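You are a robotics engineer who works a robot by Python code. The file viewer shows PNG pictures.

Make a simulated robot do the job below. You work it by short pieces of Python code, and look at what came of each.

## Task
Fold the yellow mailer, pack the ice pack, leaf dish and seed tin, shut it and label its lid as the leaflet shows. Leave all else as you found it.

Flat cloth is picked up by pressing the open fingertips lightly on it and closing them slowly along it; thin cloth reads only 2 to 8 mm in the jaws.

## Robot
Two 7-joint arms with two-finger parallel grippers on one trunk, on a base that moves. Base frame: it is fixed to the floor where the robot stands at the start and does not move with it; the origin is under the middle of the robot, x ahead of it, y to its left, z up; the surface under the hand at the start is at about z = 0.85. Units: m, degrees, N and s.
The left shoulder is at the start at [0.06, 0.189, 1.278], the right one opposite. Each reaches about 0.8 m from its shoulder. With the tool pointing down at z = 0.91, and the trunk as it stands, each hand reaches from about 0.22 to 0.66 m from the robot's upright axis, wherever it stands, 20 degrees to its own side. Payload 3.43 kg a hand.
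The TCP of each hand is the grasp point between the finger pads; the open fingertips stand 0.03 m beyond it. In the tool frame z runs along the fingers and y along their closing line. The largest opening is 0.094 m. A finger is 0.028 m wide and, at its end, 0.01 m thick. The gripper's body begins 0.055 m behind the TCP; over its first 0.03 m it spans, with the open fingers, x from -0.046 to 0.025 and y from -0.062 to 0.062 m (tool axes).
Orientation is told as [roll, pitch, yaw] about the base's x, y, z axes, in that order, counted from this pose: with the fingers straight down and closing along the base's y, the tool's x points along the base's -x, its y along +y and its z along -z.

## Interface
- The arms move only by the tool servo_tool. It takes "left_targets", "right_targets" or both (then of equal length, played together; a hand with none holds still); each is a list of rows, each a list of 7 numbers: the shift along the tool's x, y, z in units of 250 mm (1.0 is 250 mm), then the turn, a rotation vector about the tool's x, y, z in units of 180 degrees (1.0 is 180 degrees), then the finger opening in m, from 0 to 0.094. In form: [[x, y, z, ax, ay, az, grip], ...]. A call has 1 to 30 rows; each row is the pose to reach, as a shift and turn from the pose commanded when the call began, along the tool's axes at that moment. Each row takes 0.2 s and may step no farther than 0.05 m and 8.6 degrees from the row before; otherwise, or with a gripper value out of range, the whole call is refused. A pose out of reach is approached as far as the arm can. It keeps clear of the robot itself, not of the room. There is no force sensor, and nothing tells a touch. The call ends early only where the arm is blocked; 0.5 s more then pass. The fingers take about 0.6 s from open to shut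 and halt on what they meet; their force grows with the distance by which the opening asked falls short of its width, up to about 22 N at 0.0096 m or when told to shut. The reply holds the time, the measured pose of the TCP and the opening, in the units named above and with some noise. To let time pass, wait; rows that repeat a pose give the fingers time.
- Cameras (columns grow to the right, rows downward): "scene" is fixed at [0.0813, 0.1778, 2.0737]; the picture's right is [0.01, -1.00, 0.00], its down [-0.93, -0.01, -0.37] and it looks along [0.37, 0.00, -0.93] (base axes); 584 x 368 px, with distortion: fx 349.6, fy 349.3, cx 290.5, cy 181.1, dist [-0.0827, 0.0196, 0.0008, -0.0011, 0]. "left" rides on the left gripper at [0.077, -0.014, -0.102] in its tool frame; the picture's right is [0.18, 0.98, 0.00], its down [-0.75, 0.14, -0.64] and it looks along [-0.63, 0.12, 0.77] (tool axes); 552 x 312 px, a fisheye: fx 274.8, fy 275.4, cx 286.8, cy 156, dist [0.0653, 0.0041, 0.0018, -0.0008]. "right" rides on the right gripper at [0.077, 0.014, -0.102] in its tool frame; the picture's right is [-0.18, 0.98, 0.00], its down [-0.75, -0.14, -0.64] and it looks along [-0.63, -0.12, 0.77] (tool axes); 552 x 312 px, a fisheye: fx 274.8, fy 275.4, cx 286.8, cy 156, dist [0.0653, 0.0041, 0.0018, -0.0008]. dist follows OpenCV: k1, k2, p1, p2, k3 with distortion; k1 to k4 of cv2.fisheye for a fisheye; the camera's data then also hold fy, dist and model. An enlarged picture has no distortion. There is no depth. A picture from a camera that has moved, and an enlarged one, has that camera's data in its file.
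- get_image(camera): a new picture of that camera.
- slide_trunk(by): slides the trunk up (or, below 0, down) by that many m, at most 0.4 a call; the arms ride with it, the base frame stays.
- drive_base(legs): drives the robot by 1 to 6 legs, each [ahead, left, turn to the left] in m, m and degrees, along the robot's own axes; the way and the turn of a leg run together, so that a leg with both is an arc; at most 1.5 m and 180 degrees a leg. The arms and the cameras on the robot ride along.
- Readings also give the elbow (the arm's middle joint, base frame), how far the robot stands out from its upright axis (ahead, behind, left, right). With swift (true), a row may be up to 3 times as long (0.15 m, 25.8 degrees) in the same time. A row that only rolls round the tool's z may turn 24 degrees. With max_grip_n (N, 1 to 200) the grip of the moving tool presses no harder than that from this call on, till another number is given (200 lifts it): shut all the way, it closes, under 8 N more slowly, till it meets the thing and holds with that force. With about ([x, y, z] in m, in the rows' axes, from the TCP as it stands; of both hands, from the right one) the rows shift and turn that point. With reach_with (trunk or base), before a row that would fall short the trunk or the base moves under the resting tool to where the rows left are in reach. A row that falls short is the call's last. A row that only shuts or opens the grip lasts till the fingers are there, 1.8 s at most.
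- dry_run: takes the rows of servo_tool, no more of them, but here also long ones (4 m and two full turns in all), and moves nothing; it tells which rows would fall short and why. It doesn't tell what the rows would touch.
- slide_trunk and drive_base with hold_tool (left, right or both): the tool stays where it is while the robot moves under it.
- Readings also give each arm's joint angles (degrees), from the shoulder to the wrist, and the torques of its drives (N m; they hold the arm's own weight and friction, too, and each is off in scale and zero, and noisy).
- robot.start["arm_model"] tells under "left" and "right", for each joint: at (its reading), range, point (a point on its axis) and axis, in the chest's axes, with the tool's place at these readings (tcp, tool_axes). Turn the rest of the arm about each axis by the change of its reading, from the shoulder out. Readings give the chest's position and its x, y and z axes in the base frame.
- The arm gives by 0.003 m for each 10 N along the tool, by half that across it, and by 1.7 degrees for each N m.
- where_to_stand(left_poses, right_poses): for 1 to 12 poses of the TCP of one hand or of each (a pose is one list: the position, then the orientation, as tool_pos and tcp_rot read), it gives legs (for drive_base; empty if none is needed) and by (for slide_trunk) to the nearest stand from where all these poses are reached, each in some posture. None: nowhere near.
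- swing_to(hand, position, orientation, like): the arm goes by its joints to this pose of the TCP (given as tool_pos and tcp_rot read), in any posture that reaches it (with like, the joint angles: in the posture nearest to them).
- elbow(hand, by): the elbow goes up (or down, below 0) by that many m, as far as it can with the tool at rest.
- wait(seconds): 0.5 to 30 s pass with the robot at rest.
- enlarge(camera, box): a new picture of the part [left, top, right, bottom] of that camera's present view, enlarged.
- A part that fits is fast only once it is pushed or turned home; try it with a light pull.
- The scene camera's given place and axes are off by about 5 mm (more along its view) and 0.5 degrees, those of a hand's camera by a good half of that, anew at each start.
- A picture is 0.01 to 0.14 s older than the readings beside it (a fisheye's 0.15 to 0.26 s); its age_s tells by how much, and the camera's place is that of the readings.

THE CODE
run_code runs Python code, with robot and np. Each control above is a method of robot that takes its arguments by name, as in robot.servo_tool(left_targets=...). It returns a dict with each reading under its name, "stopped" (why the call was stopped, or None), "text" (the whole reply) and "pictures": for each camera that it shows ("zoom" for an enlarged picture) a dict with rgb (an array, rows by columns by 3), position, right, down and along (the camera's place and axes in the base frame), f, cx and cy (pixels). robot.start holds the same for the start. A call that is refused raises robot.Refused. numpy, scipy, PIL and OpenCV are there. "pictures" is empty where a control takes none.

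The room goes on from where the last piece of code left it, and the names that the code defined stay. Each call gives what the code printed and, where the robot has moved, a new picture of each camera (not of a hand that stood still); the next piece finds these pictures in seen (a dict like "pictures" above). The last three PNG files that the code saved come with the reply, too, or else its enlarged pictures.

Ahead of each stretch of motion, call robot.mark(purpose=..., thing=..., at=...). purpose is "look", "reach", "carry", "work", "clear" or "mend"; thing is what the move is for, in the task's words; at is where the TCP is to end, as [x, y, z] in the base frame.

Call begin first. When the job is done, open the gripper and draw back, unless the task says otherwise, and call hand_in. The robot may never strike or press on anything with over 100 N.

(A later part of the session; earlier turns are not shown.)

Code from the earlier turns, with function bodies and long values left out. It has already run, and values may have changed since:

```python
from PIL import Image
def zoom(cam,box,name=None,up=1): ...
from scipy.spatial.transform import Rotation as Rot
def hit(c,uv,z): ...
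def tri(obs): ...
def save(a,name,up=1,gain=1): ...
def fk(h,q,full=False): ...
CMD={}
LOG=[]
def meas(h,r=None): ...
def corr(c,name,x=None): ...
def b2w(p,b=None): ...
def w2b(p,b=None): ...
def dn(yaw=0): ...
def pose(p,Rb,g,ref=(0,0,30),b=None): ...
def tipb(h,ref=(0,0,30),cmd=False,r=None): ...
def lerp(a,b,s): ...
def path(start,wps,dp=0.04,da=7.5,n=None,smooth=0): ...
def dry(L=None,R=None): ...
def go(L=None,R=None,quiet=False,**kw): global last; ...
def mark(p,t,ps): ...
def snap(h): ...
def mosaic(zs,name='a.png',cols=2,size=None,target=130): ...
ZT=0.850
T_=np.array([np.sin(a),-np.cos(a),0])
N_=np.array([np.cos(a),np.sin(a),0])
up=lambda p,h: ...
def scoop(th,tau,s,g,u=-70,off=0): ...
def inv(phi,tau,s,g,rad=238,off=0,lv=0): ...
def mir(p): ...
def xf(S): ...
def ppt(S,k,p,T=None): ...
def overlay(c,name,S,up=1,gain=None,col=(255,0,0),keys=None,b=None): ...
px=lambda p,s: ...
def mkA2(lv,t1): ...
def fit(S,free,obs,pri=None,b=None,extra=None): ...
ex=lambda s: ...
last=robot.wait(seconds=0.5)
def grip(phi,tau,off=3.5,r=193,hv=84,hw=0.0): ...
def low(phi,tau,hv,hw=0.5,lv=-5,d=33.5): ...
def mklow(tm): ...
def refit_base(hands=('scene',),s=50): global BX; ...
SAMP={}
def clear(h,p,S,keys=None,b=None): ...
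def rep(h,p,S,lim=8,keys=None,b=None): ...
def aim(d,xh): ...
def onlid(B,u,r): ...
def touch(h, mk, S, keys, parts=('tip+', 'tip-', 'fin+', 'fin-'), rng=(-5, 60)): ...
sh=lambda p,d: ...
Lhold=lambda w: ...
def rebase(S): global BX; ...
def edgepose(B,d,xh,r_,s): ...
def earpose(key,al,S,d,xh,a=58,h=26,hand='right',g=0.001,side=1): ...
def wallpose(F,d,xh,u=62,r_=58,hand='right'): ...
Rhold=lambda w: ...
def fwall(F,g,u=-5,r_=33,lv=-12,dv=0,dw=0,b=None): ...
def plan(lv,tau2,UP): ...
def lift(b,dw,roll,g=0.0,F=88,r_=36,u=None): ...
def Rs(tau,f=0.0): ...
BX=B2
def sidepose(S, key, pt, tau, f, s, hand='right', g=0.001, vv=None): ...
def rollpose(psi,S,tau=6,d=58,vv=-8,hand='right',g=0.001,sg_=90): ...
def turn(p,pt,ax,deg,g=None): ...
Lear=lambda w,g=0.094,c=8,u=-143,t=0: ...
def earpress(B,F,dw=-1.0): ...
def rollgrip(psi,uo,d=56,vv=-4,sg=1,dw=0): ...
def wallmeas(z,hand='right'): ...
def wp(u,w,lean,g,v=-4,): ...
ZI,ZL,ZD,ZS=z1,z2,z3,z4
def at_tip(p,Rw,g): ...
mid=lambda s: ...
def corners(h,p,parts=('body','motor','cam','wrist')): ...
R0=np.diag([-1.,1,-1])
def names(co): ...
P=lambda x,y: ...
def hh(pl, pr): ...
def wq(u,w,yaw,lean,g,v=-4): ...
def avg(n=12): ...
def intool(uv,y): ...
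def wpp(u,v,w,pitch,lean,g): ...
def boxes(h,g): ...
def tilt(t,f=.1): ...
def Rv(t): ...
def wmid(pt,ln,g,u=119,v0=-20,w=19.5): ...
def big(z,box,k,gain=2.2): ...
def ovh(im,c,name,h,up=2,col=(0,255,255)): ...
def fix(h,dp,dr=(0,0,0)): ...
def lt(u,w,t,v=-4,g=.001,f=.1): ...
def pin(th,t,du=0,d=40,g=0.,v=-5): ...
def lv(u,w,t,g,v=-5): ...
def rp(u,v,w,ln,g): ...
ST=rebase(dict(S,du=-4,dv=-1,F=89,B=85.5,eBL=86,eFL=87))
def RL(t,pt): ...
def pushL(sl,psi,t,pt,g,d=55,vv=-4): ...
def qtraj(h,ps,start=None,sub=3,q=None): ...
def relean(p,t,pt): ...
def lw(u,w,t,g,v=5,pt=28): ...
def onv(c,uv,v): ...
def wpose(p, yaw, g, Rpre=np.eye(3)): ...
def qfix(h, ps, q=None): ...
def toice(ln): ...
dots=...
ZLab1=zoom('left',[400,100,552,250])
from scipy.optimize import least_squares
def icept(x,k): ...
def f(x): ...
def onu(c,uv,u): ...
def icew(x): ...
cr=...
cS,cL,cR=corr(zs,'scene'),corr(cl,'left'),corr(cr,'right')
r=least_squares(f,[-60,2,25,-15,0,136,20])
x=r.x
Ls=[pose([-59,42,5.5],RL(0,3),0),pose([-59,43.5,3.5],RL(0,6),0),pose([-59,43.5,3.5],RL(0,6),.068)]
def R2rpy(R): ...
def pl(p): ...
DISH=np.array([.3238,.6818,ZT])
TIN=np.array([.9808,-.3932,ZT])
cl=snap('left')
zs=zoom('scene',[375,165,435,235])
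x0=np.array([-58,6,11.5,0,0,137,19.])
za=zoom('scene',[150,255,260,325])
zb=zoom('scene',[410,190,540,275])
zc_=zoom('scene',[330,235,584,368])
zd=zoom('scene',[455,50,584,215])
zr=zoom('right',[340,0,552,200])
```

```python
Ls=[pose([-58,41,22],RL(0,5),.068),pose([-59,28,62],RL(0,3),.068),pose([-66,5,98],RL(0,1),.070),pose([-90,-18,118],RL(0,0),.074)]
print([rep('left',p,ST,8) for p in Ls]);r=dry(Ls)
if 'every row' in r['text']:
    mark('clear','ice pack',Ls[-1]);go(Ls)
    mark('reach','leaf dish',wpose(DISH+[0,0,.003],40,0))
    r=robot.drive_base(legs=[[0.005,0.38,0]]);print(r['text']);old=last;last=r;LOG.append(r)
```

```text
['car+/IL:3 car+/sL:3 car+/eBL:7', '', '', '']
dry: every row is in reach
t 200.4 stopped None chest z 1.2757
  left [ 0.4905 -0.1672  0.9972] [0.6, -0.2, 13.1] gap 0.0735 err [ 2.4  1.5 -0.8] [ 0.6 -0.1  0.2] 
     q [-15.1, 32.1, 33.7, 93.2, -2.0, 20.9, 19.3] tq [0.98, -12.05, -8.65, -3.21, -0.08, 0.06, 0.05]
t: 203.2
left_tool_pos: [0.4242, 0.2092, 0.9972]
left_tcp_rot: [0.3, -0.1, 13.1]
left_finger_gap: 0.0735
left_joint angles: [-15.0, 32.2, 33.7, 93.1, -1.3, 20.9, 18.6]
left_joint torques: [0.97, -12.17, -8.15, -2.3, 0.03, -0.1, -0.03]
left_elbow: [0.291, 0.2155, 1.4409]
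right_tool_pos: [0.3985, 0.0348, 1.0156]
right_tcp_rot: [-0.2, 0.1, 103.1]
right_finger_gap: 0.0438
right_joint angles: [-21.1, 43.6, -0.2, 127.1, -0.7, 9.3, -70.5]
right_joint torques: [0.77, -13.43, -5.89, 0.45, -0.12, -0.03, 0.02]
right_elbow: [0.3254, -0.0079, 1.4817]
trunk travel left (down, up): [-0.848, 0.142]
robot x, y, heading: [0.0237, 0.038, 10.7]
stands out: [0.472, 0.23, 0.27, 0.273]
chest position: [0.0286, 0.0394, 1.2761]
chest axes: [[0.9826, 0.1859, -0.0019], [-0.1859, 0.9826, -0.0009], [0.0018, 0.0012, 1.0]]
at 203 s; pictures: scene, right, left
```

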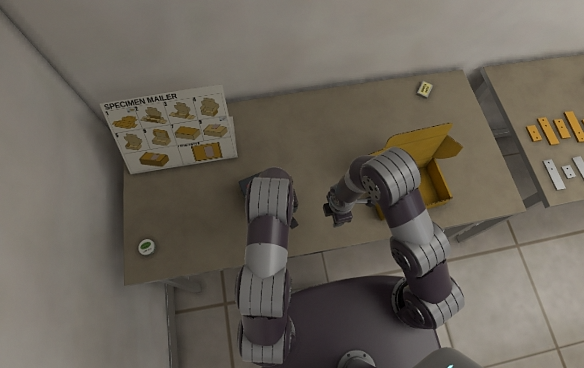

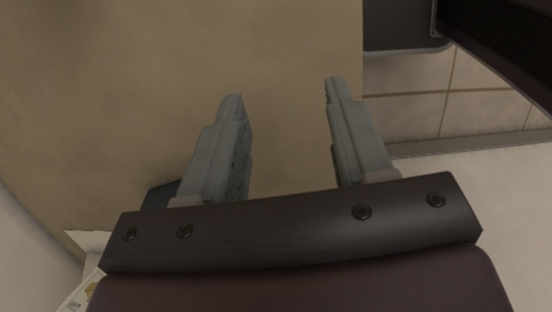

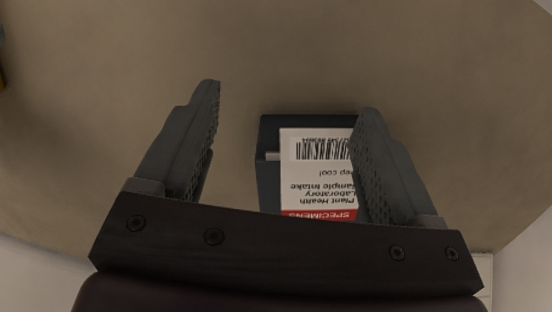

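```python
def ride(a,b):
    x0,y0,h0=a['robot x, y, heading'];x1,y1,h1=b['robot x, y, heading'];Q=Rot.from_euler('z',h1-h0,degrees=True).as_matrix()
    for h in('left','right'):
        p=Q@(CMD[h][0]-[x0,y0,0])+[x1,y1,0];p[2]+=b['chest position'][2]-a['chest position'][2] if abs(b['chest position'][2]-a['chest position'][2])>.01 else 0
        e=meas(h,b)[0]-p;CMD[h][0]=p+.5*e;CMD[h][1]=Q@CMD[h][1];print(h,(e*1000).round(1))
ride(old,last);fix('left',(0,0,0),(.4,-.2,.25))
ZLab2=zoom('left',[245,105,375,235]);save(ZLab2['rgb'],'a.png',2,1.6);save(ZL['rgb'],'b.png',2,1)
yd=50;La=tuple(CMD['left']);hov=wpose(DISH+[0,0,.055],yd,.08)
Ls=path(La,[up(lerp(La,hov,.45),.02),up(lerp(La,hov,.85),.022),hov],dp=.045,smooth=1);print(len(Ls),qfix('left',Ls)[::3].round(0));dry(Ls+[wpose(DISH+[0,0,.003],yd,.08)])
```

```text
left [ 3.7  6.6 -0.8]
right [5.2 4.4 0.6]
11 [[-9. 32. 34. 96. -1. 19. 15.]
 [13. 33. 34. 95. -1. 19.  4.]
 [31. 40. 34. 80. -0. 26. -5.]
 [45. 55. 34. 50. -0. 41. -8.]]
dry: every row is in reach
at 203 s; pictures: scene, a.png, b.png
```

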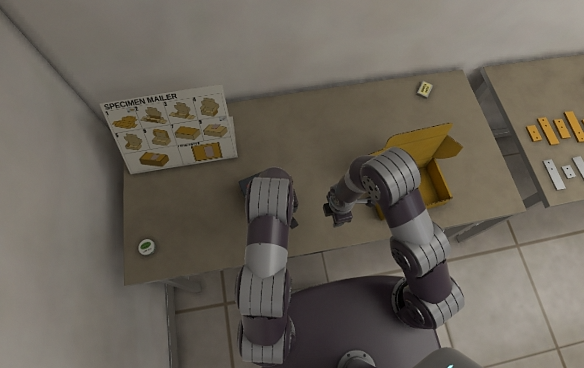

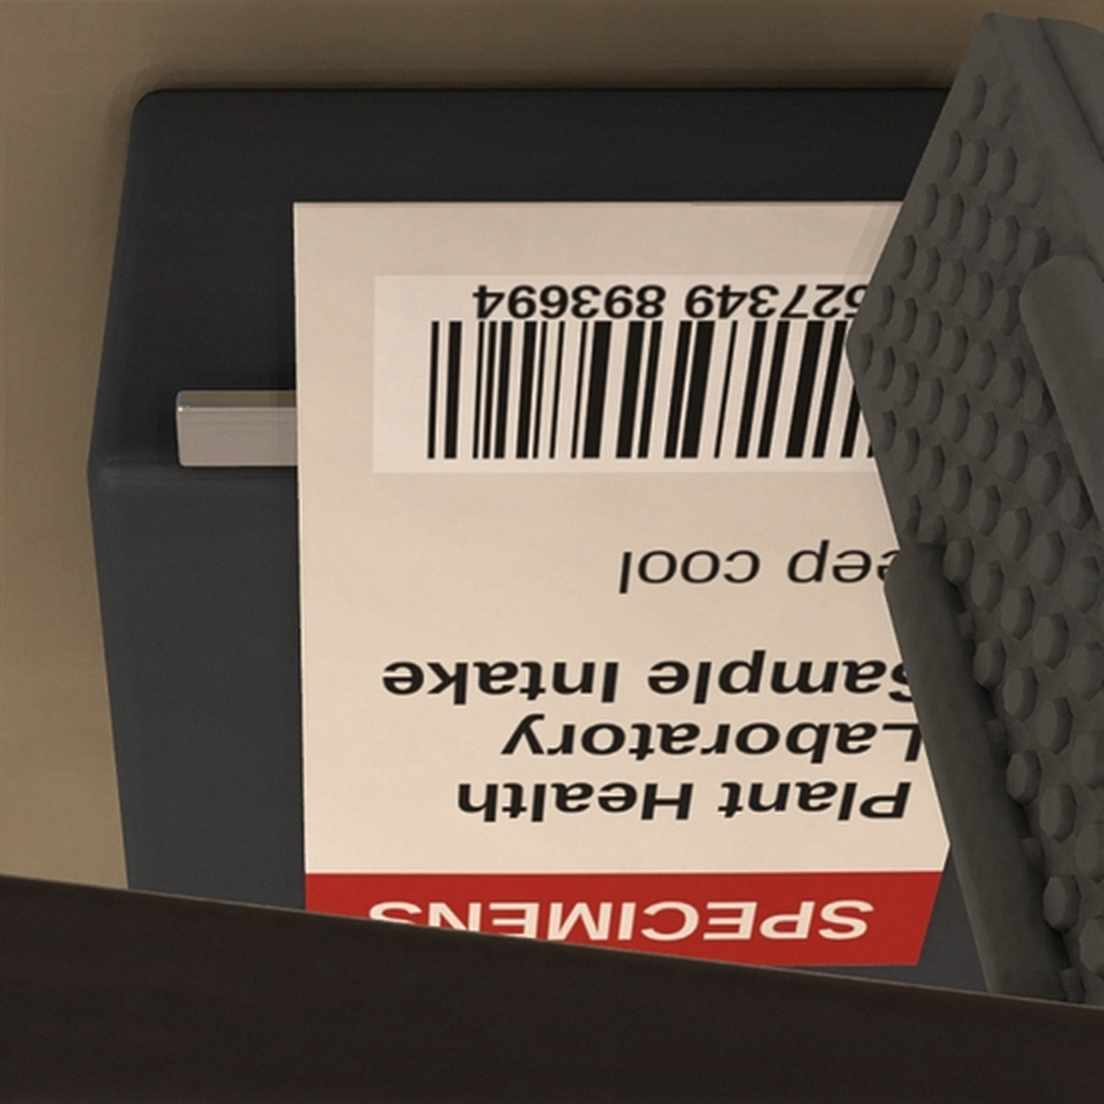

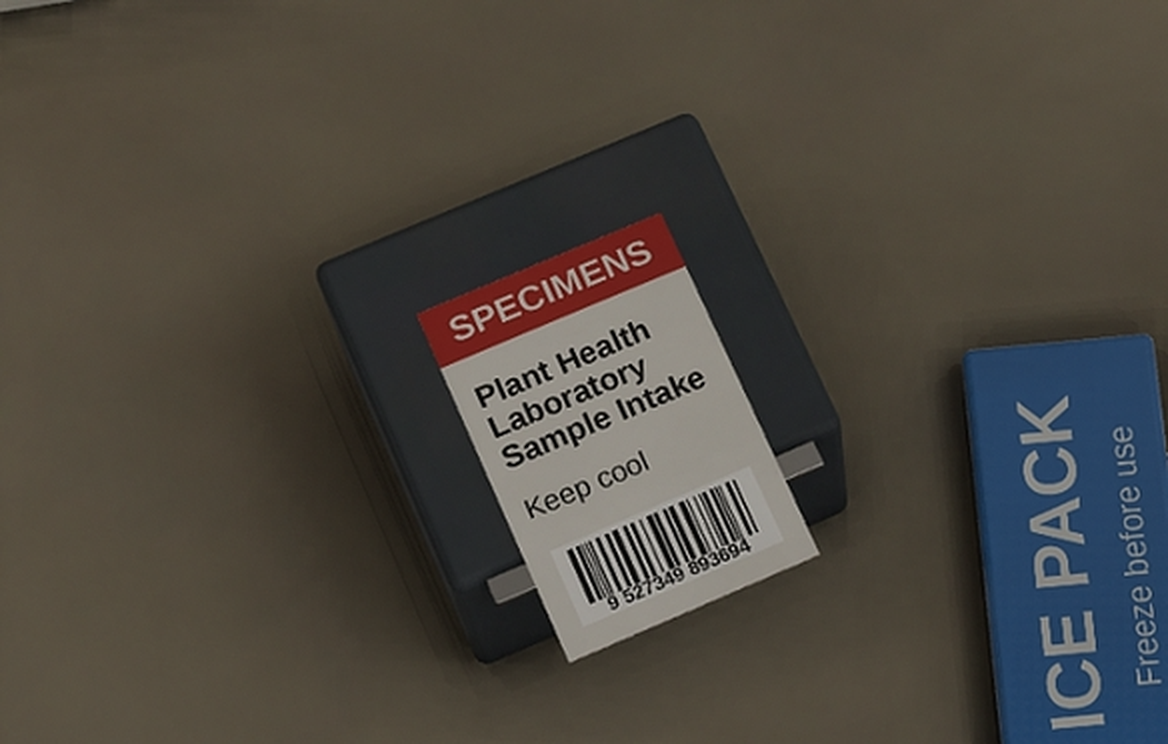

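```python
fix('left',(2,3,0));fix('right',(2.5,2.2,0))
c0,c1,c2=corr(ZL,'scene'),corr(ZLab1,'left'),corr(ZLab2,'left')
LB={}
for nm,o in{'FR':[(c0,P(820,554)),(c1,P(103,355)),(c2,P(293,203))],'FL':[(c0,P(569,663)),(c1,P(792,281))],'BL':[(c0,P(418,314)),(c1,P(432,835)),(c2,P(917,965))],'redR':[(c0,P(687,265)),(c2,P(305,872))],'redL':[(c0,P(440,368)),(c1,P(471,773)),(c2,P(941,872))],'barR':[(c0,P(824,460)),(c2,P(177,408))],'barL':[(c0,P(496,598)),(c1,P(783,429))]}.items():
    LB[nm]=tri(o);print(nm,LB[nm])
La=tuple(CMD['left']);Ls=path(La,[up(lerp(La,hov,.45),.025),up(lerp(La,hov,.85),.022),hov],dp=.045,smooth=1)
mark('reach','leaf dish',wpose(DISH+[0,0,.003],yd,.08));go(Ls)
cl=snap('left');zd=zoom('left',[190,20,390,220]);save(zd['rgb'],'a.png',2,1.5);zs=zoom('scene',[125,225,167,267]);save(zs['rgb'],'b.png',2,1.5)
```

```text
FR (array([0.4598, 0.2154, 0.9255]), [np.float64(0.0010052152820107533), np.float64(0.0007208725334045978), np.float64(0.001197726828347384)])
FL (array([0.4284, 0.2839, 0.9258]), [np.float64(0.0007801657331175796), np.float64(0.0007801657331175902)])
BL (array([0.5315, 0.3294, 0.9278]), [np.float64(0.0009259341853699223), np.float64(0.0011680855120635816), np.float64(0.00025407379782476736)])
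redR (array([0.5447, 0.2537, 0.9282]), [np.float64(0.0003710733036411894), np.float64(0.00037107330364121545)])
redL (array([0.5154, 0.3224, 0.9273]), [np.float64(0.0011099699465837668), np.float64(0.0010392344021229512), np.float64(0.00010661933856861535)])
barR (array([0.4853, 0.2144, 0.9285]), [np.float64(0.0005723409762032816), np.float64(0.0005723409762034424)])
barL (array([0.4466, 0.3047, 0.9256]), [np.float64(8.711423336877977e-06), np.float64(8.711423336724439e-06)])
t 206.1 stopped None chest z 1.2761
  left [0.3226 0.6799 0.9372] [-0.1, 0.3, 50.5] gap 0.0797 err [-1.2 -1.9  2.2] [-0.3  0.1  0.5] 
     q [47.9, 68.9, 15.4, 51.8, 0.1, 44.1, -8.3] tq [0.84, -16.76, -9.84, -4.33, -0.08, -0.1, 0.0]
at 206 s; pictures: scene, left, a.png, b.png
```

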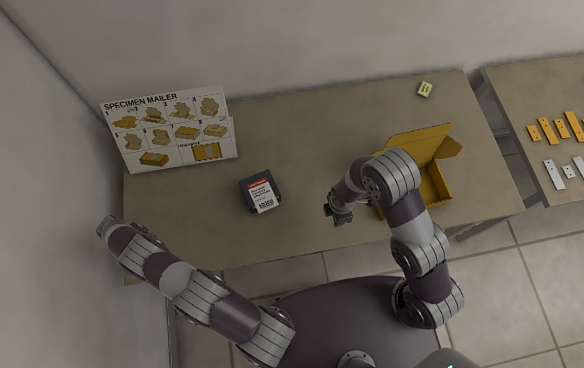

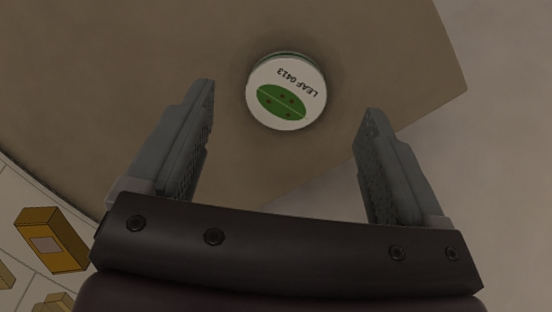

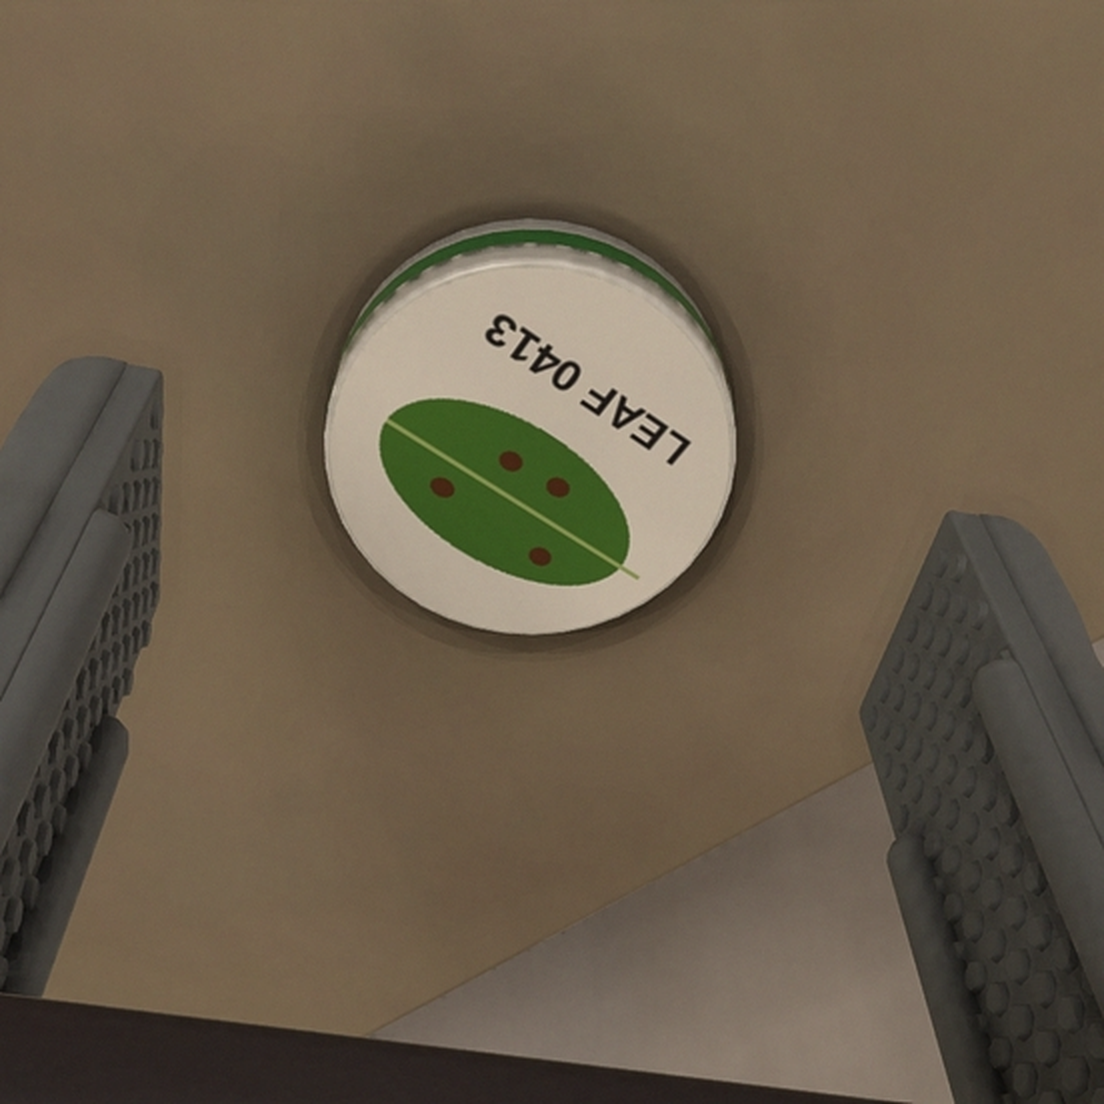

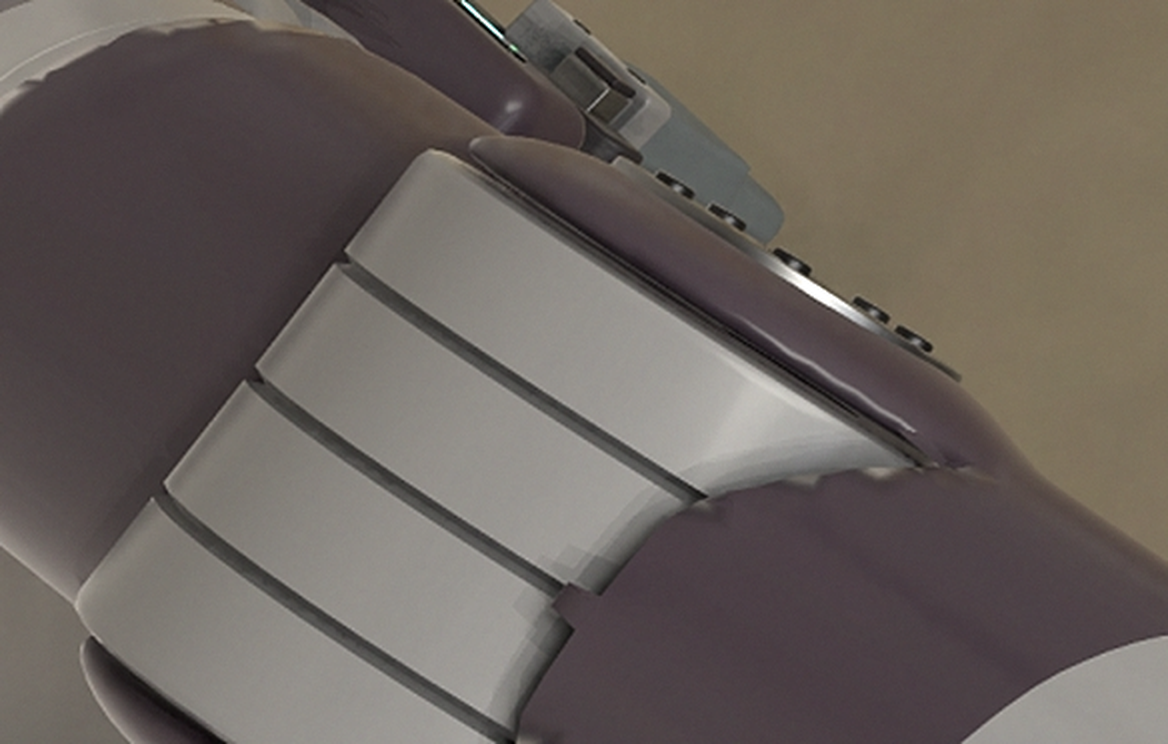

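```python
c1=corr(zd,'left');c0=corr(ZD,'scene')
def circ(pts):
    pts=np.array(pts)[:,:2];A=np.c_[2*pts,np.ones(len(pts))];s=np.linalg.lstsq(A,(pts**2).sum(1),rcond=None)[0];return s[:2].round(4),round(2*np.sqrt(s[2]+s[:2]@s[:2]),4)
top=[(325,440),(736,440),(530,633),(530,262),(380,565),(680,568),(400,305),(660,308)]
for h in(.014,.018,.022): print(h,circ([hit(c1,P(*uv),ZT+h) for uv in top]),circ([hit(c0,uv,ZT+h) for uv in[(226,200),(366,187),(305,125),(283,262)]]))
print('foot',circ([hit(c1,P(*uv),ZT) for uv in[(530,218),(420,252),(640,254),(365,308),(697,310)]]))
```

```text
0.014 (array([0.3293, 0.6855]), np.float64(0.0549)) (array([0.3248, 0.6831]), np.float64(0.0557))
0.018 (array([0.3283, 0.6837]), np.float64(0.0536)) (array([0.3239, 0.6814]), np.float64(0.0555))
0.022 (array([0.3273, 0.6819]), np.float64(0.0523)) (array([0.3231, 0.6797]), np.float64(0.0554))
foot (array([0.329 , 0.6849]), np.float64(0.0547))
at 206 s; pictures: none, as the robot has not moved
```

```python
dc=np.array([.3298,.6865,ZT])
Ls=[wpose(dc+[0,0,.026],yd,.076),wpose(dc+[0,0,.007],yd,.072),wpose(dc+[0,0,.0015],yd,.070),wpose(dc+[0,0,.0015],yd,0)]
go(Ls,max_grip_n=12);zg=snap('left');print(last['left_finger_gap'])
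save(zg['rgb'],'l.png',2,1.6)
```

```text
t 208.7 stopped None chest z 1.2756
  left [0.3272 0.6858 0.8802] [0.1, 0.1, 50.4] gap 0.0545 err [-2.6 -0.7 -1.3] [-0.   0.1  0.4] 
     q [47.6, 81.2, 12.1, 42.3, -0.2, 44.4, -7.8] tq [0.5, -17.61, -9.95, -4.19, -0.12, 0.02, 0.07]
0.0545
at 209 s; pictures: scene, left, l.png
```

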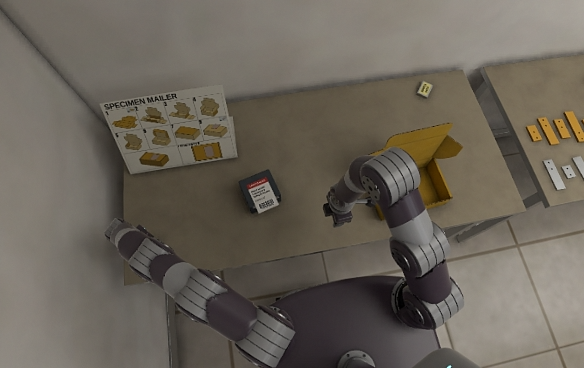

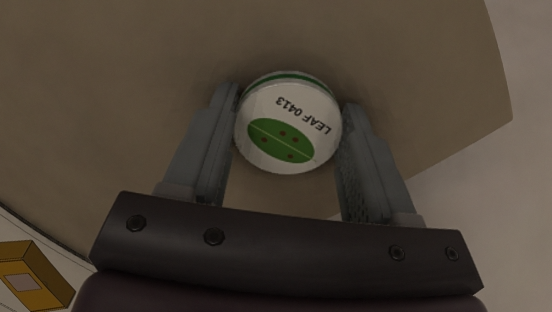

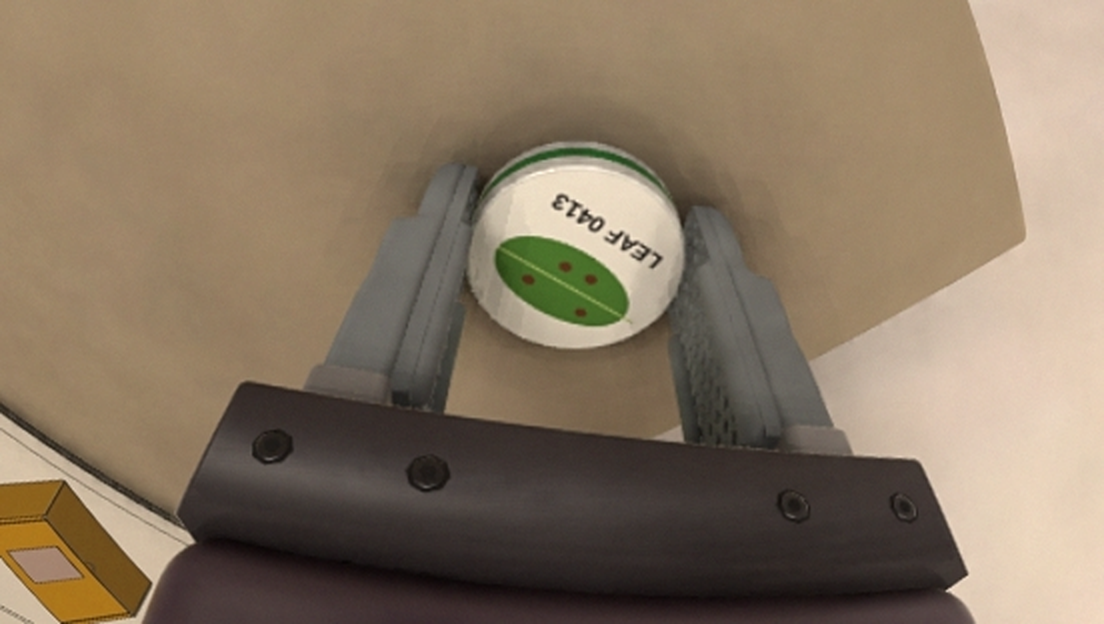

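```python
print({h:[j['range'] for j in robot.start['arm_model'][h]['joints']] for h in('left','right')} if 'joints' in robot.start['arm_model']['left'] else robot.start['arm_model']['left'].keys())
def standchest(t,n,z=1.276,hd=10.7):
    return np.r_[(T_*t+N_*n)[:2],z],Rot.from_euler('z',hd,degrees=True).as_matrix()
def qat(h,ps,cA,q,q3=None):
    c,A=cA;q=np.array(q,float);out=[];q3=q[2] if q3 is None else q3
    for p in ps:
        def f(x):
            P_,R_=fk(h,x)[:2];return np.r_[(P_-A.T@(p[0]-c))*1000,Rot.from_matrix(R_@(A.T@p[1]).T).as_rotvec()*57.3*3,(x[2]-q3)*.5,(x[4]-q[4])*.02]
        r=least_squares(f,q);q=r.x;out.append(np.r_[q,np.linalg.norm(r.fun[:3])])
    return np.array(out)
def armclear(h,q,cA,S,keys=('lid','tuck','wR','wL')):
    c,A=cA;pts=np.array(fk(h,q,True)[2])@A.T+c;seg=np.vstack([np.linspace(a,b,12) for a,b in zip(pts[1:],pts[2:])])
    W=np.vstack([b2w(ppt(S,k,SAMP[k])) for k in keys]);return round(np.linalg.norm(seg[:,None]-W[None],axis=2).min()*1000),w2b(pts[3]).round(0),w2b(pts[5]).round(0)
def tinpose(dz,pt,g,yaw=-30,c=None): return wpose((TIN if c is None else c)+[0,0,dz],yaw,g,Rot.from_euler('y',-pt,degrees=True).as_matrix())
print(last['chest position']@T_,last['chest position']@N_,TIN@T_,TIN@N_)
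for t,n,z,pt in[(.345,.19,1.276,30),(.39,.19,1.276,30),(.39,.19,1.276,40),(.39,.23,1.276,25),(.345,.23,1.276,30),(.39,.19,1.18,30),(.39,.16,1.2,40),(.42,.2,1.276,35)]:
    cA=standchest(t,n,z);q=qat('right',[tinpose(.012,pt,.07),tinpose(.07,pt,.07)],cA,[0,75,-10,50,20,20,0],-10);print(t,n,z,pt,q.round(0).tolist(),armclear('right',q[0,:7],cA,ST))
```

```text
dict_keys(['at', 'range', 'point', 'axis', 'slides', 'tcp', 'tool_axes'])
-0.03395664131177364 0.034317874509117656 0.5575405411401254 0.8976209806957367
0.345 0.19 1.276 30 [[-4.0, 110.0, -10.0, 19.0, -31.0, 43.0, 64.0, 2.0], [-5.0, 116.0, -10.0, -6.0, -24.0, 61.0, 53.0, 0.0]] (63, array([170.,  67., 312.]), array([160., 321., 216.]))
0.39 0.19 1.276 30 [[-9.0, 110.0, -11.0, 19.0, -32.0, 45.0, 69.0, 5.0], [-9.0, 113.0, -10.0, -0.0, -26.0, 60.0, 59.0, 0.0]] (80, array([192.,  63., 313.]), array([162., 316., 216.]))
0.39 0.19 1.276 40 [[-12.0, 109.0, -10.0, 25.0, -51.0, 41.0, 88.0, 0.0], [-12.0, 93.0, -10.0, 49.0, -59.0, 37.0, 98.0, 0.0]] (61, array([177.,  61., 315.]), array([136., 301., 192.]))
0.39 0.23 1.276 25 [[-8.0, 96.0, -10.0, 48.0, -35.0, 34.0, 76.0, 0.0], [-8.0, 85.0, -10.0, 59.0, -35.0, 34.0, 77.0, 0.0]] (125, array([195., 121., 387.]), array([172., 339., 225.]))
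0.345 0.23 1.276 30 [[-5.0, 93.0, -10.0, 57.0, -51.0, 27.0, 90.0, 0.0], [-5.0, 83.0, -10.0, 67.0, -51.0, 27.0, 89.0, 0.0]] (118, array([169., 126., 401.]), array([159., 326., 216.]))
0.39 0.19 1.18 30 [[-9.0, 88.0, -10.0, 46.0, -35.0, 42.0, 73.0, 0.0], [-9.0, 79.0, -10.0, 52.0, -34.0, 43.0, 72.0, 0.0]] (87, array([188.,  83., 336.]), array([159., 326., 216.]))
0.39 0.16 1.2 40 [[-11.0, 105.0, -10.0, 18.0, -42.0, 48.0, 75.0, 1.0], [-11.0, 109.0, -10.0, -4.0, -35.0, 62.0, 62.0, 0.0]] (55, array([177.,  40., 264.]), array([137., 300., 192.]))
0.42 0.2 1.276 35 [[-14.0, 111.0, -10.0, 18.0, -40.0, 46.0, 79.0, 0.0], [-14.0, 119.0, -10.0, -10.0, -31.0, 63.0, 64.0, 0.0]] (80, array([198.,  64., 305.]), array([148., 313., 205.]))
at 209 s; pictures: none, as the robot has not moved
```

```python
fix('left',(-1.5,-1,0),(0,.1,.4))
La=tuple(CMD['left']);Lz=pose([5-380,-25,112],dn(0),0)
Ls=path(La,[up(La,.05),up(lerp(La,Lz,.2),.085),up(lerp(La,Lz,.6),.055),Lz],dp=.046,smooth=2)
Ra=tuple(CMD['right']);Rz=pose([265-380,-75,140],dn(0),.06)
Rr=path(Ra,[Rz],n=len(Ls))
print(len(Ls),len(Rr),[w2b(p[0]).round(0).tolist() for p in Ls[::2]],min(hh(a,b) for a,b in zip(Ls,Rr)),qfix('right',Rr)[::3,[4,5,6]].round(0).tolist())
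r=dry(Ls,Rr)
if 'every row' in r['text']:
    mark('carry','leaf dish',pose([5,-20,3],dn(0),0));go(Ls,Rr)
    cl=snap('left');mosaic([zg,cl],'a.png',target=120)
```

```text
15 15 [[-946.0, 17.0, 67.0], [-886.0, 12.0, 115.0], [-805.0, 6.0, 139.0], [-720.0, 0.0, 146.0], [-634.0, -6.0, 150.0], [-547.0, -12.0, 150.0], [-461.0, -19.0, 146.0], [-375.0, -25.0, 142.0]] 142 [[0.0, 9.0, -68.0], [1.0, 7.0, -57.0], [1.0, 6.0, -46.0], [1.0, 6.0, -36.0], [1.0, 6.0, -25.0]]
dry: every row is in reach
t 213.0 stopped None chest z 1.2761
  left [0.4159 0.1095 0.9948] [0.2, 0.2, 12.6] gap 0.0545 err [-1.5  2.   2.8] [ 0.2  0.2 -0.3] 
     q [-29.7, 33.5, 34.4, 89.3, -0.1, 23.0, 31.7] tq [0.71, -12.74, -8.47, -3.01, -0.13, -0.08, 0.07]
  right [ 0.4254 -0.1556  1.0201] [-0.1, -0.1, 13.2] gap 0.0607 err [-1.5  1.5  0.1] [-0.1 -0.1  0.3] 
     q [14.4, 39.7, 3.3, 129.8, -0.4, 6.9, -16.6] tq [0.45, -12.02, -5.39, 0.36, -0.13, -0.04, 0.0]
at 213 s; pictures: scene, right, left, a.png
```

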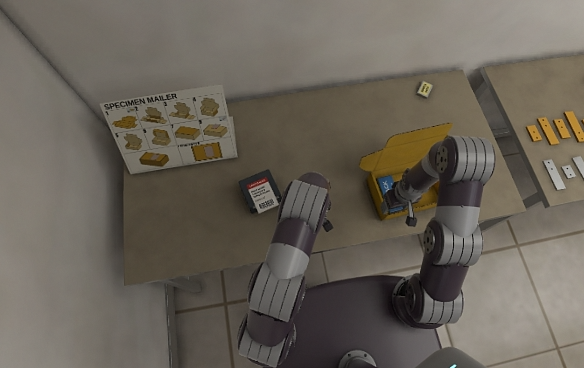

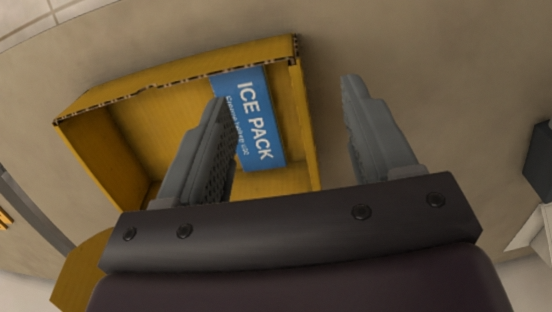

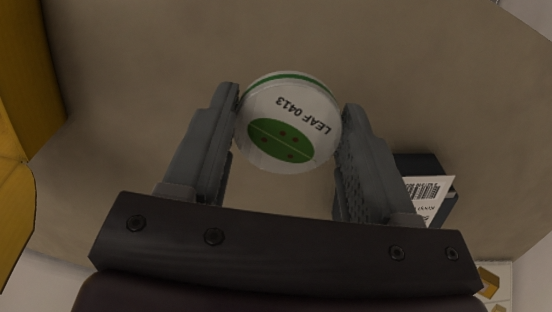

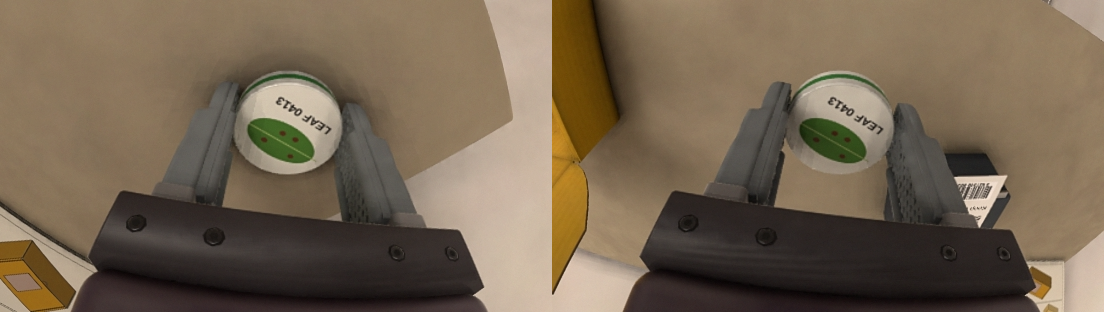

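```python
old=last;r=robot.drive_base(legs=[[0,-0.39,0]]);last=r;LOG.append(r);print(r['stopped'],r['robot x, y, heading'])
def ride(a,b,k=.8):
    x0,y0,h0=a['robot x, y, heading'];x1,y1,h1=b['robot x, y, heading'];Q=Rot.from_euler('z',h1-h0,degrees=True).as_matrix()
    for h in('left','right'):
        p=Q@(CMD[h][0]-[x0,y0,0])+[x1,y1,0];e=meas(h,b)[0]-p;CMD[h][0]=p+k*e;CMD[h][1]=Q@CMD[h][1];print(h,(e*1000).round(1))
ride(old,last);print(tipb('left'),tipb('right'))
cl=snap('left');cr=snap('right');x0=np.array([-59,5,11.5,0,0,137,19.])
Image.fromarray(dots(overlay(cl,'left',ST,2),cl,'left',icew(x0),col=(0,255,0))).save('l.png');Image.fromarray(overlay(cr,'right',ST,2)).save('r.png')
```

```text
None [0.0998, -0.3549, 10.8]
left [-3.7 -3.   2.5]
right [-3.5 -3.8 -0.2]
[ 26.1164 -43.1227 114.5004] [287.1441 -92.5525 139.8   ]
at 216 s; pictures: scene, right, left, l.png, r.png
```

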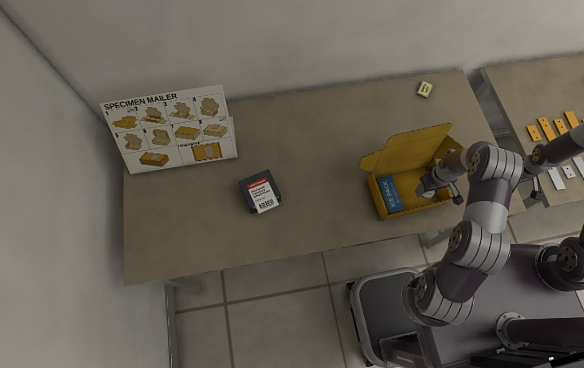

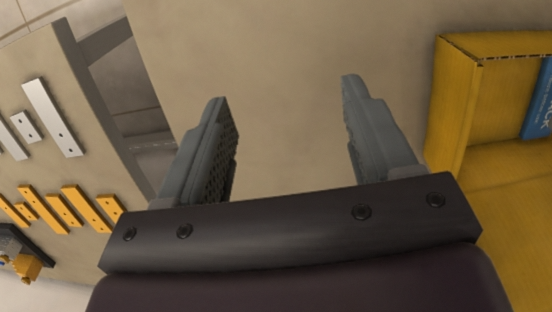

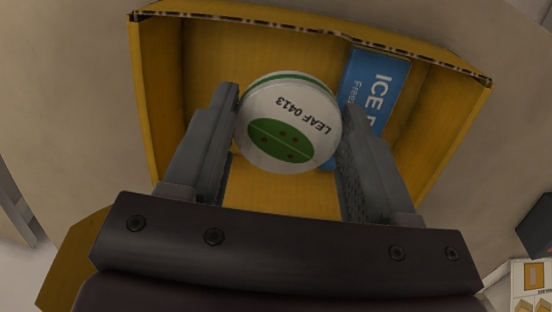

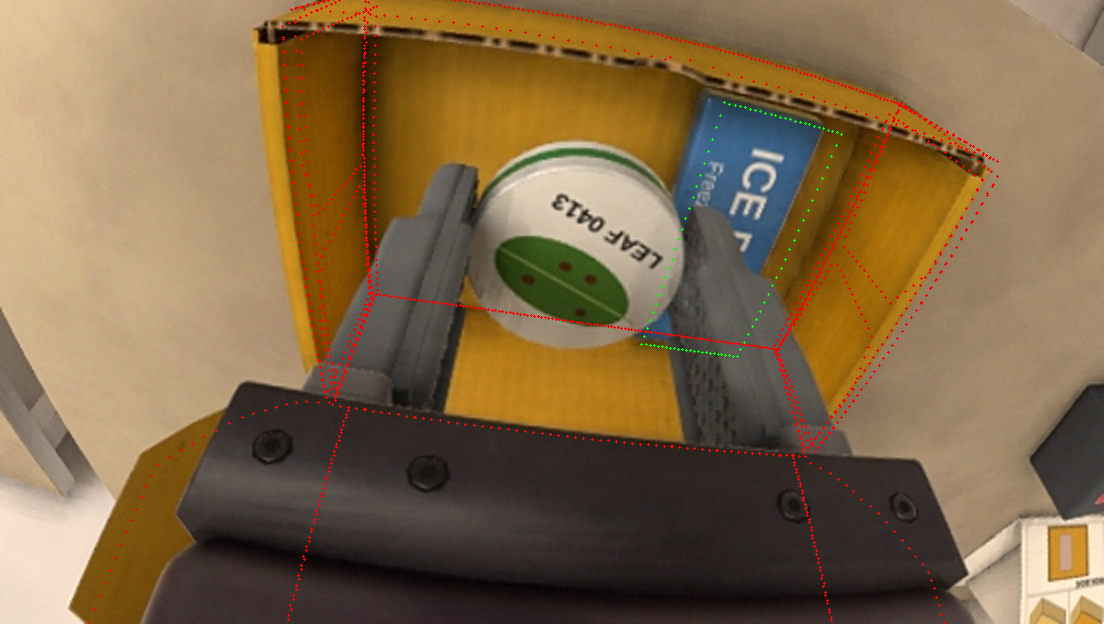

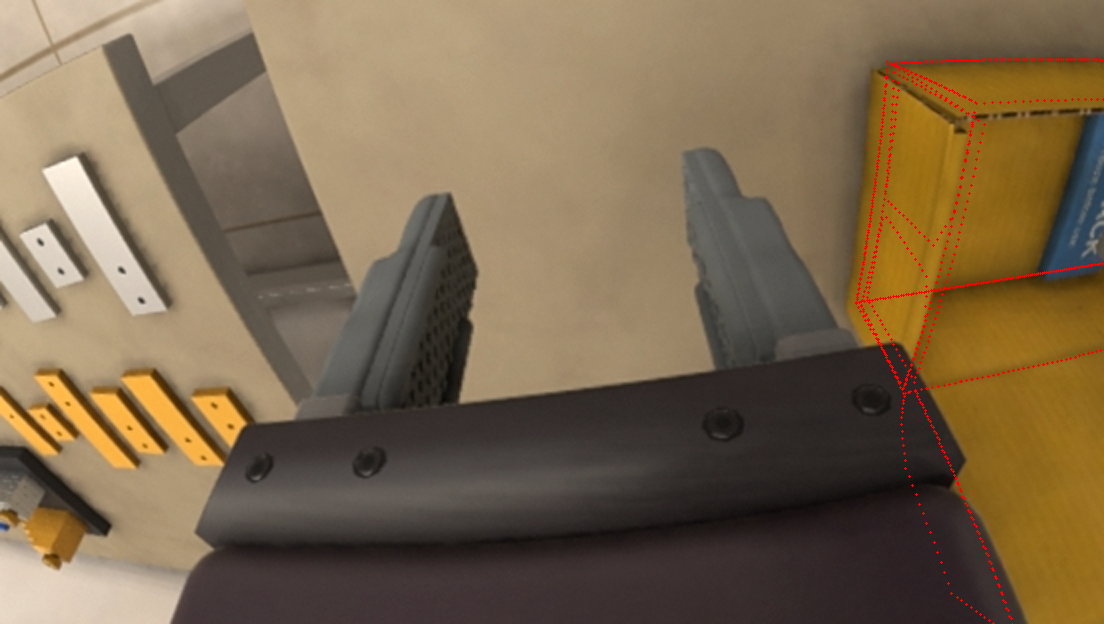

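```python
obs=[(cl,'left',P(270,25),'F',(122,-157)),(cl,'left',P(978,160),'F',(-122,-157)),(cl,'left',P(72,608),'wR',(181.5,286)),(cl,'left',P(142,453),'wR',(181.5,227)),(cl,'left',P(890,100),'base',(-124,-82,0)),
(cr,'right',P(876,70),'base',(125,-82,0)),(cr,'right',P(960,119),'F',(122,-157)),(cr,'right',P(849,305),'base',(125,82,0))]
S=fit(ST,['du','dv','yaw','F','wR'],obs);ST=rebase(S);print(BX,tipb('left',cmd=True),tipb('left'),tipb('right',cmd=True))
c=corr(cl,'left');print([w2b(hit(c,P(*uv),ZT+.019)).round(1) for uv in[(706,97),(822,128)]]);c=corr(cr,'right');print(w2b(hit(c,P(1046,279),ZT+.019)).round(1))
zs=zoom('scene',[345,115,465,225]);Image.fromarray(overlay(zs,'scene',ST,2)).save('s.png')
```

```text
{'du': 6.3, 'dv': 0.4, 'yaw': 0.3, 'F': 88.6, 'wR': 45.8} res [0.2 2.  3.3 2.8 1.3 3.8 1.4 2.7]
{'c': array([ 0.5276, -0.2589]), 'a': 13.206751910254606} [ 18.8962 -42.6427 114.    ] [ 19.1966 -43.6006 114.5004] [279.4173 -93.4358 139.84  ]
[array([-30. , -63.6,  19. ]), array([-85.5, -63. ,  19. ])]
[-28.5  70.6  19. ]
at 216 s; pictures: s.png
```

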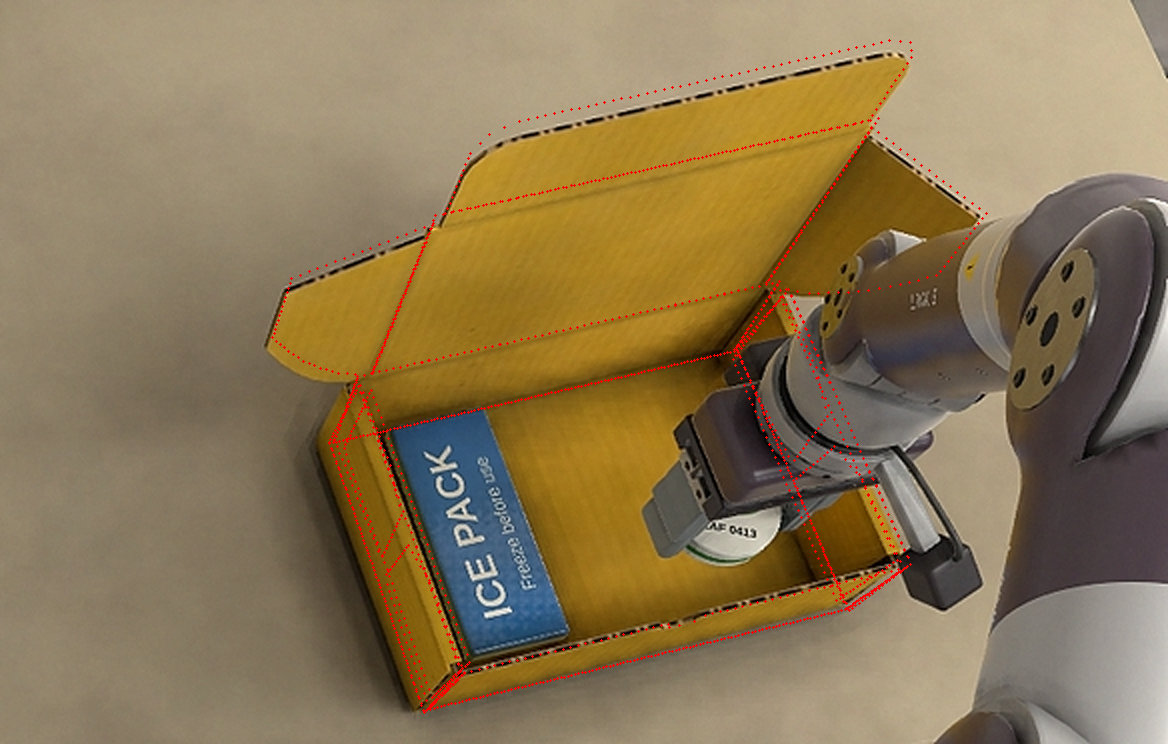

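```python
ST.update(B=85.5,F=87.5)
Ls=[pose([20,-36,85],dn(0),0),pose([20,-33,46],dn(0),0),pose([20,-32,16],dn(0),0),pose([20,-32,5],dn(0),0),pose([20,-32,3],dn(0),0)]
r=dry(Ls);mark('carry','leaf dish',Ls[-1]);go(Ls);print(tipb('left'))
e=pose([20,-32,3],dn(0),.065)
Ls=[e,pose([20,-32,25],dn(0),.065),pose([18,-34,68],dn(0),.065),pose([0,-38,104],dn(0),.065)]
Ls+=path(Ls[-1],[pose([-50,-48,122],dn(0),.06),pose([-290,-75,128],dn(0),.05)],dp=.046)
r=dry(Ls)
if 'every row' in r['text']:
    mark('clear','leaf dish',Ls[-1]);go(Ls)
    zs=zoom('scene',[345,115,465,225]);save(zs['rgb'],'s.png',2,1.6)
```

```text
dry: every row is in reach
t 217.4 stopped None chest z 1.2767
  left [ 0.501  -0.2853  0.8844] [0.2, 0.2, 12.4] gap 0.0545 err [-0.1  0.4  1.4] [ 0.2  0.2 -0.8] 
     q [-29.0, 53.2, 35.5, 75.2, -0.2, 16.2, 31.1] tq [1.12, -13.83, -8.41, -2.33, -0.02, -0.15, 0.0]
[ 19.5391 -32.074    4.4004]
dry: every row is in reach
t 220.4 stopped None chest z 1.2764
  left [0.3897 0.0079 1.0099] [0.1, 0.1, 12.8] gap 0.0503 err [1.3 1.6 1.9] [ 0.1  0.1 -0.4] 
     q [21.7, 21.2, 40.2, 104.6, -0.6, 14.1, -18.9] tq [0.56, -10.6, -7.73, -1.99, 0.02, -0.14, -0.04]
at 220 s; pictures: scene, left, s.png
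```

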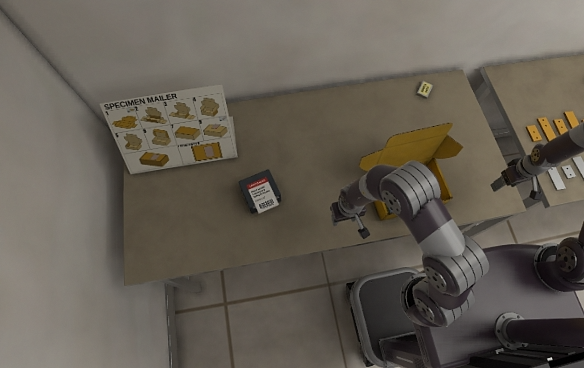

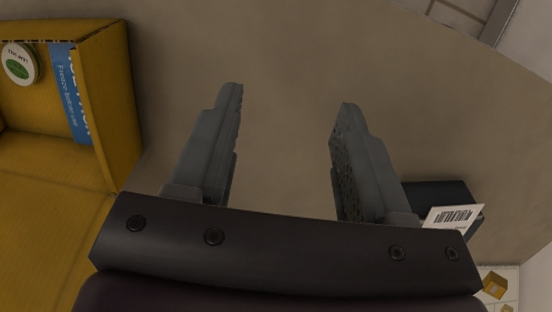

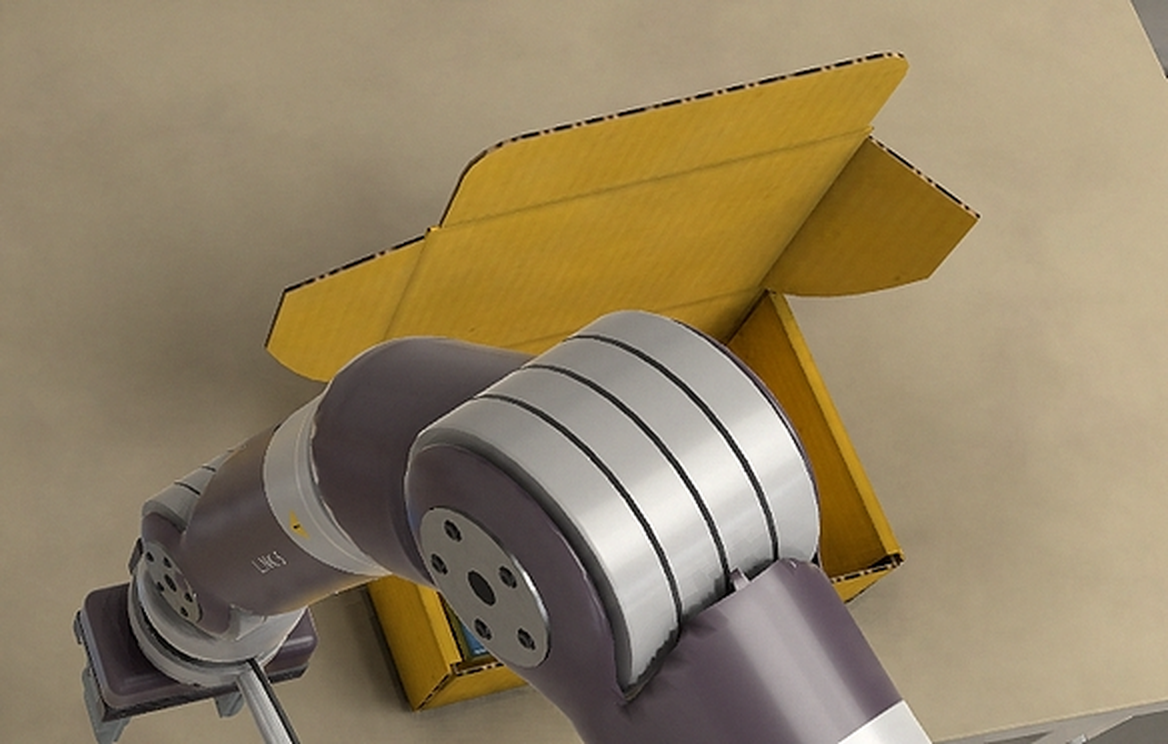

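```python
fix('left',(1,1,1.5),(.1,.1,-.45))
mark('reach','seed tin',tinpose(.01,28,.07))
old=last;r=robot.drive_base(legs=[[0.2,0,0]]);last=r;LOG.append(r);print(r['stopped'],r['robot x, y, heading'],r['text'][-300:])
ride(old,last);print(tipb('left'),tipb('right'))
cl=snap('left');cr=snap('right');Image.fromarray(overlay(cr,'right',ST,2)).save('r.png')
```

```text
None [0.2929, -0.3195, 10.7] right_elbow: [0.6203, -0.5107, 1.4922]
trunk travel left (down, up): [-0.848, 0.142]
robot x, y, heading: [0.2929, -0.3195, 10.7]
stands out: [0.405, 0.23, 0.354, 0.313]
chest position: [0.296, -0.3188, 1.2764]
chest axes: [[0.9831, 0.1832, -0.003], [-0.1832, 0.9831, -0.0001], [0.0029, 0.0007, 1.0]]
left [2.1 3.  0.5]
right [ 1.7  3.9 -0.2]
[-282.9901  125.3318  130.0011] [286.3792 104.7167 139.6   ]
at 222 s; pictures: scene, right, left, r.png
```

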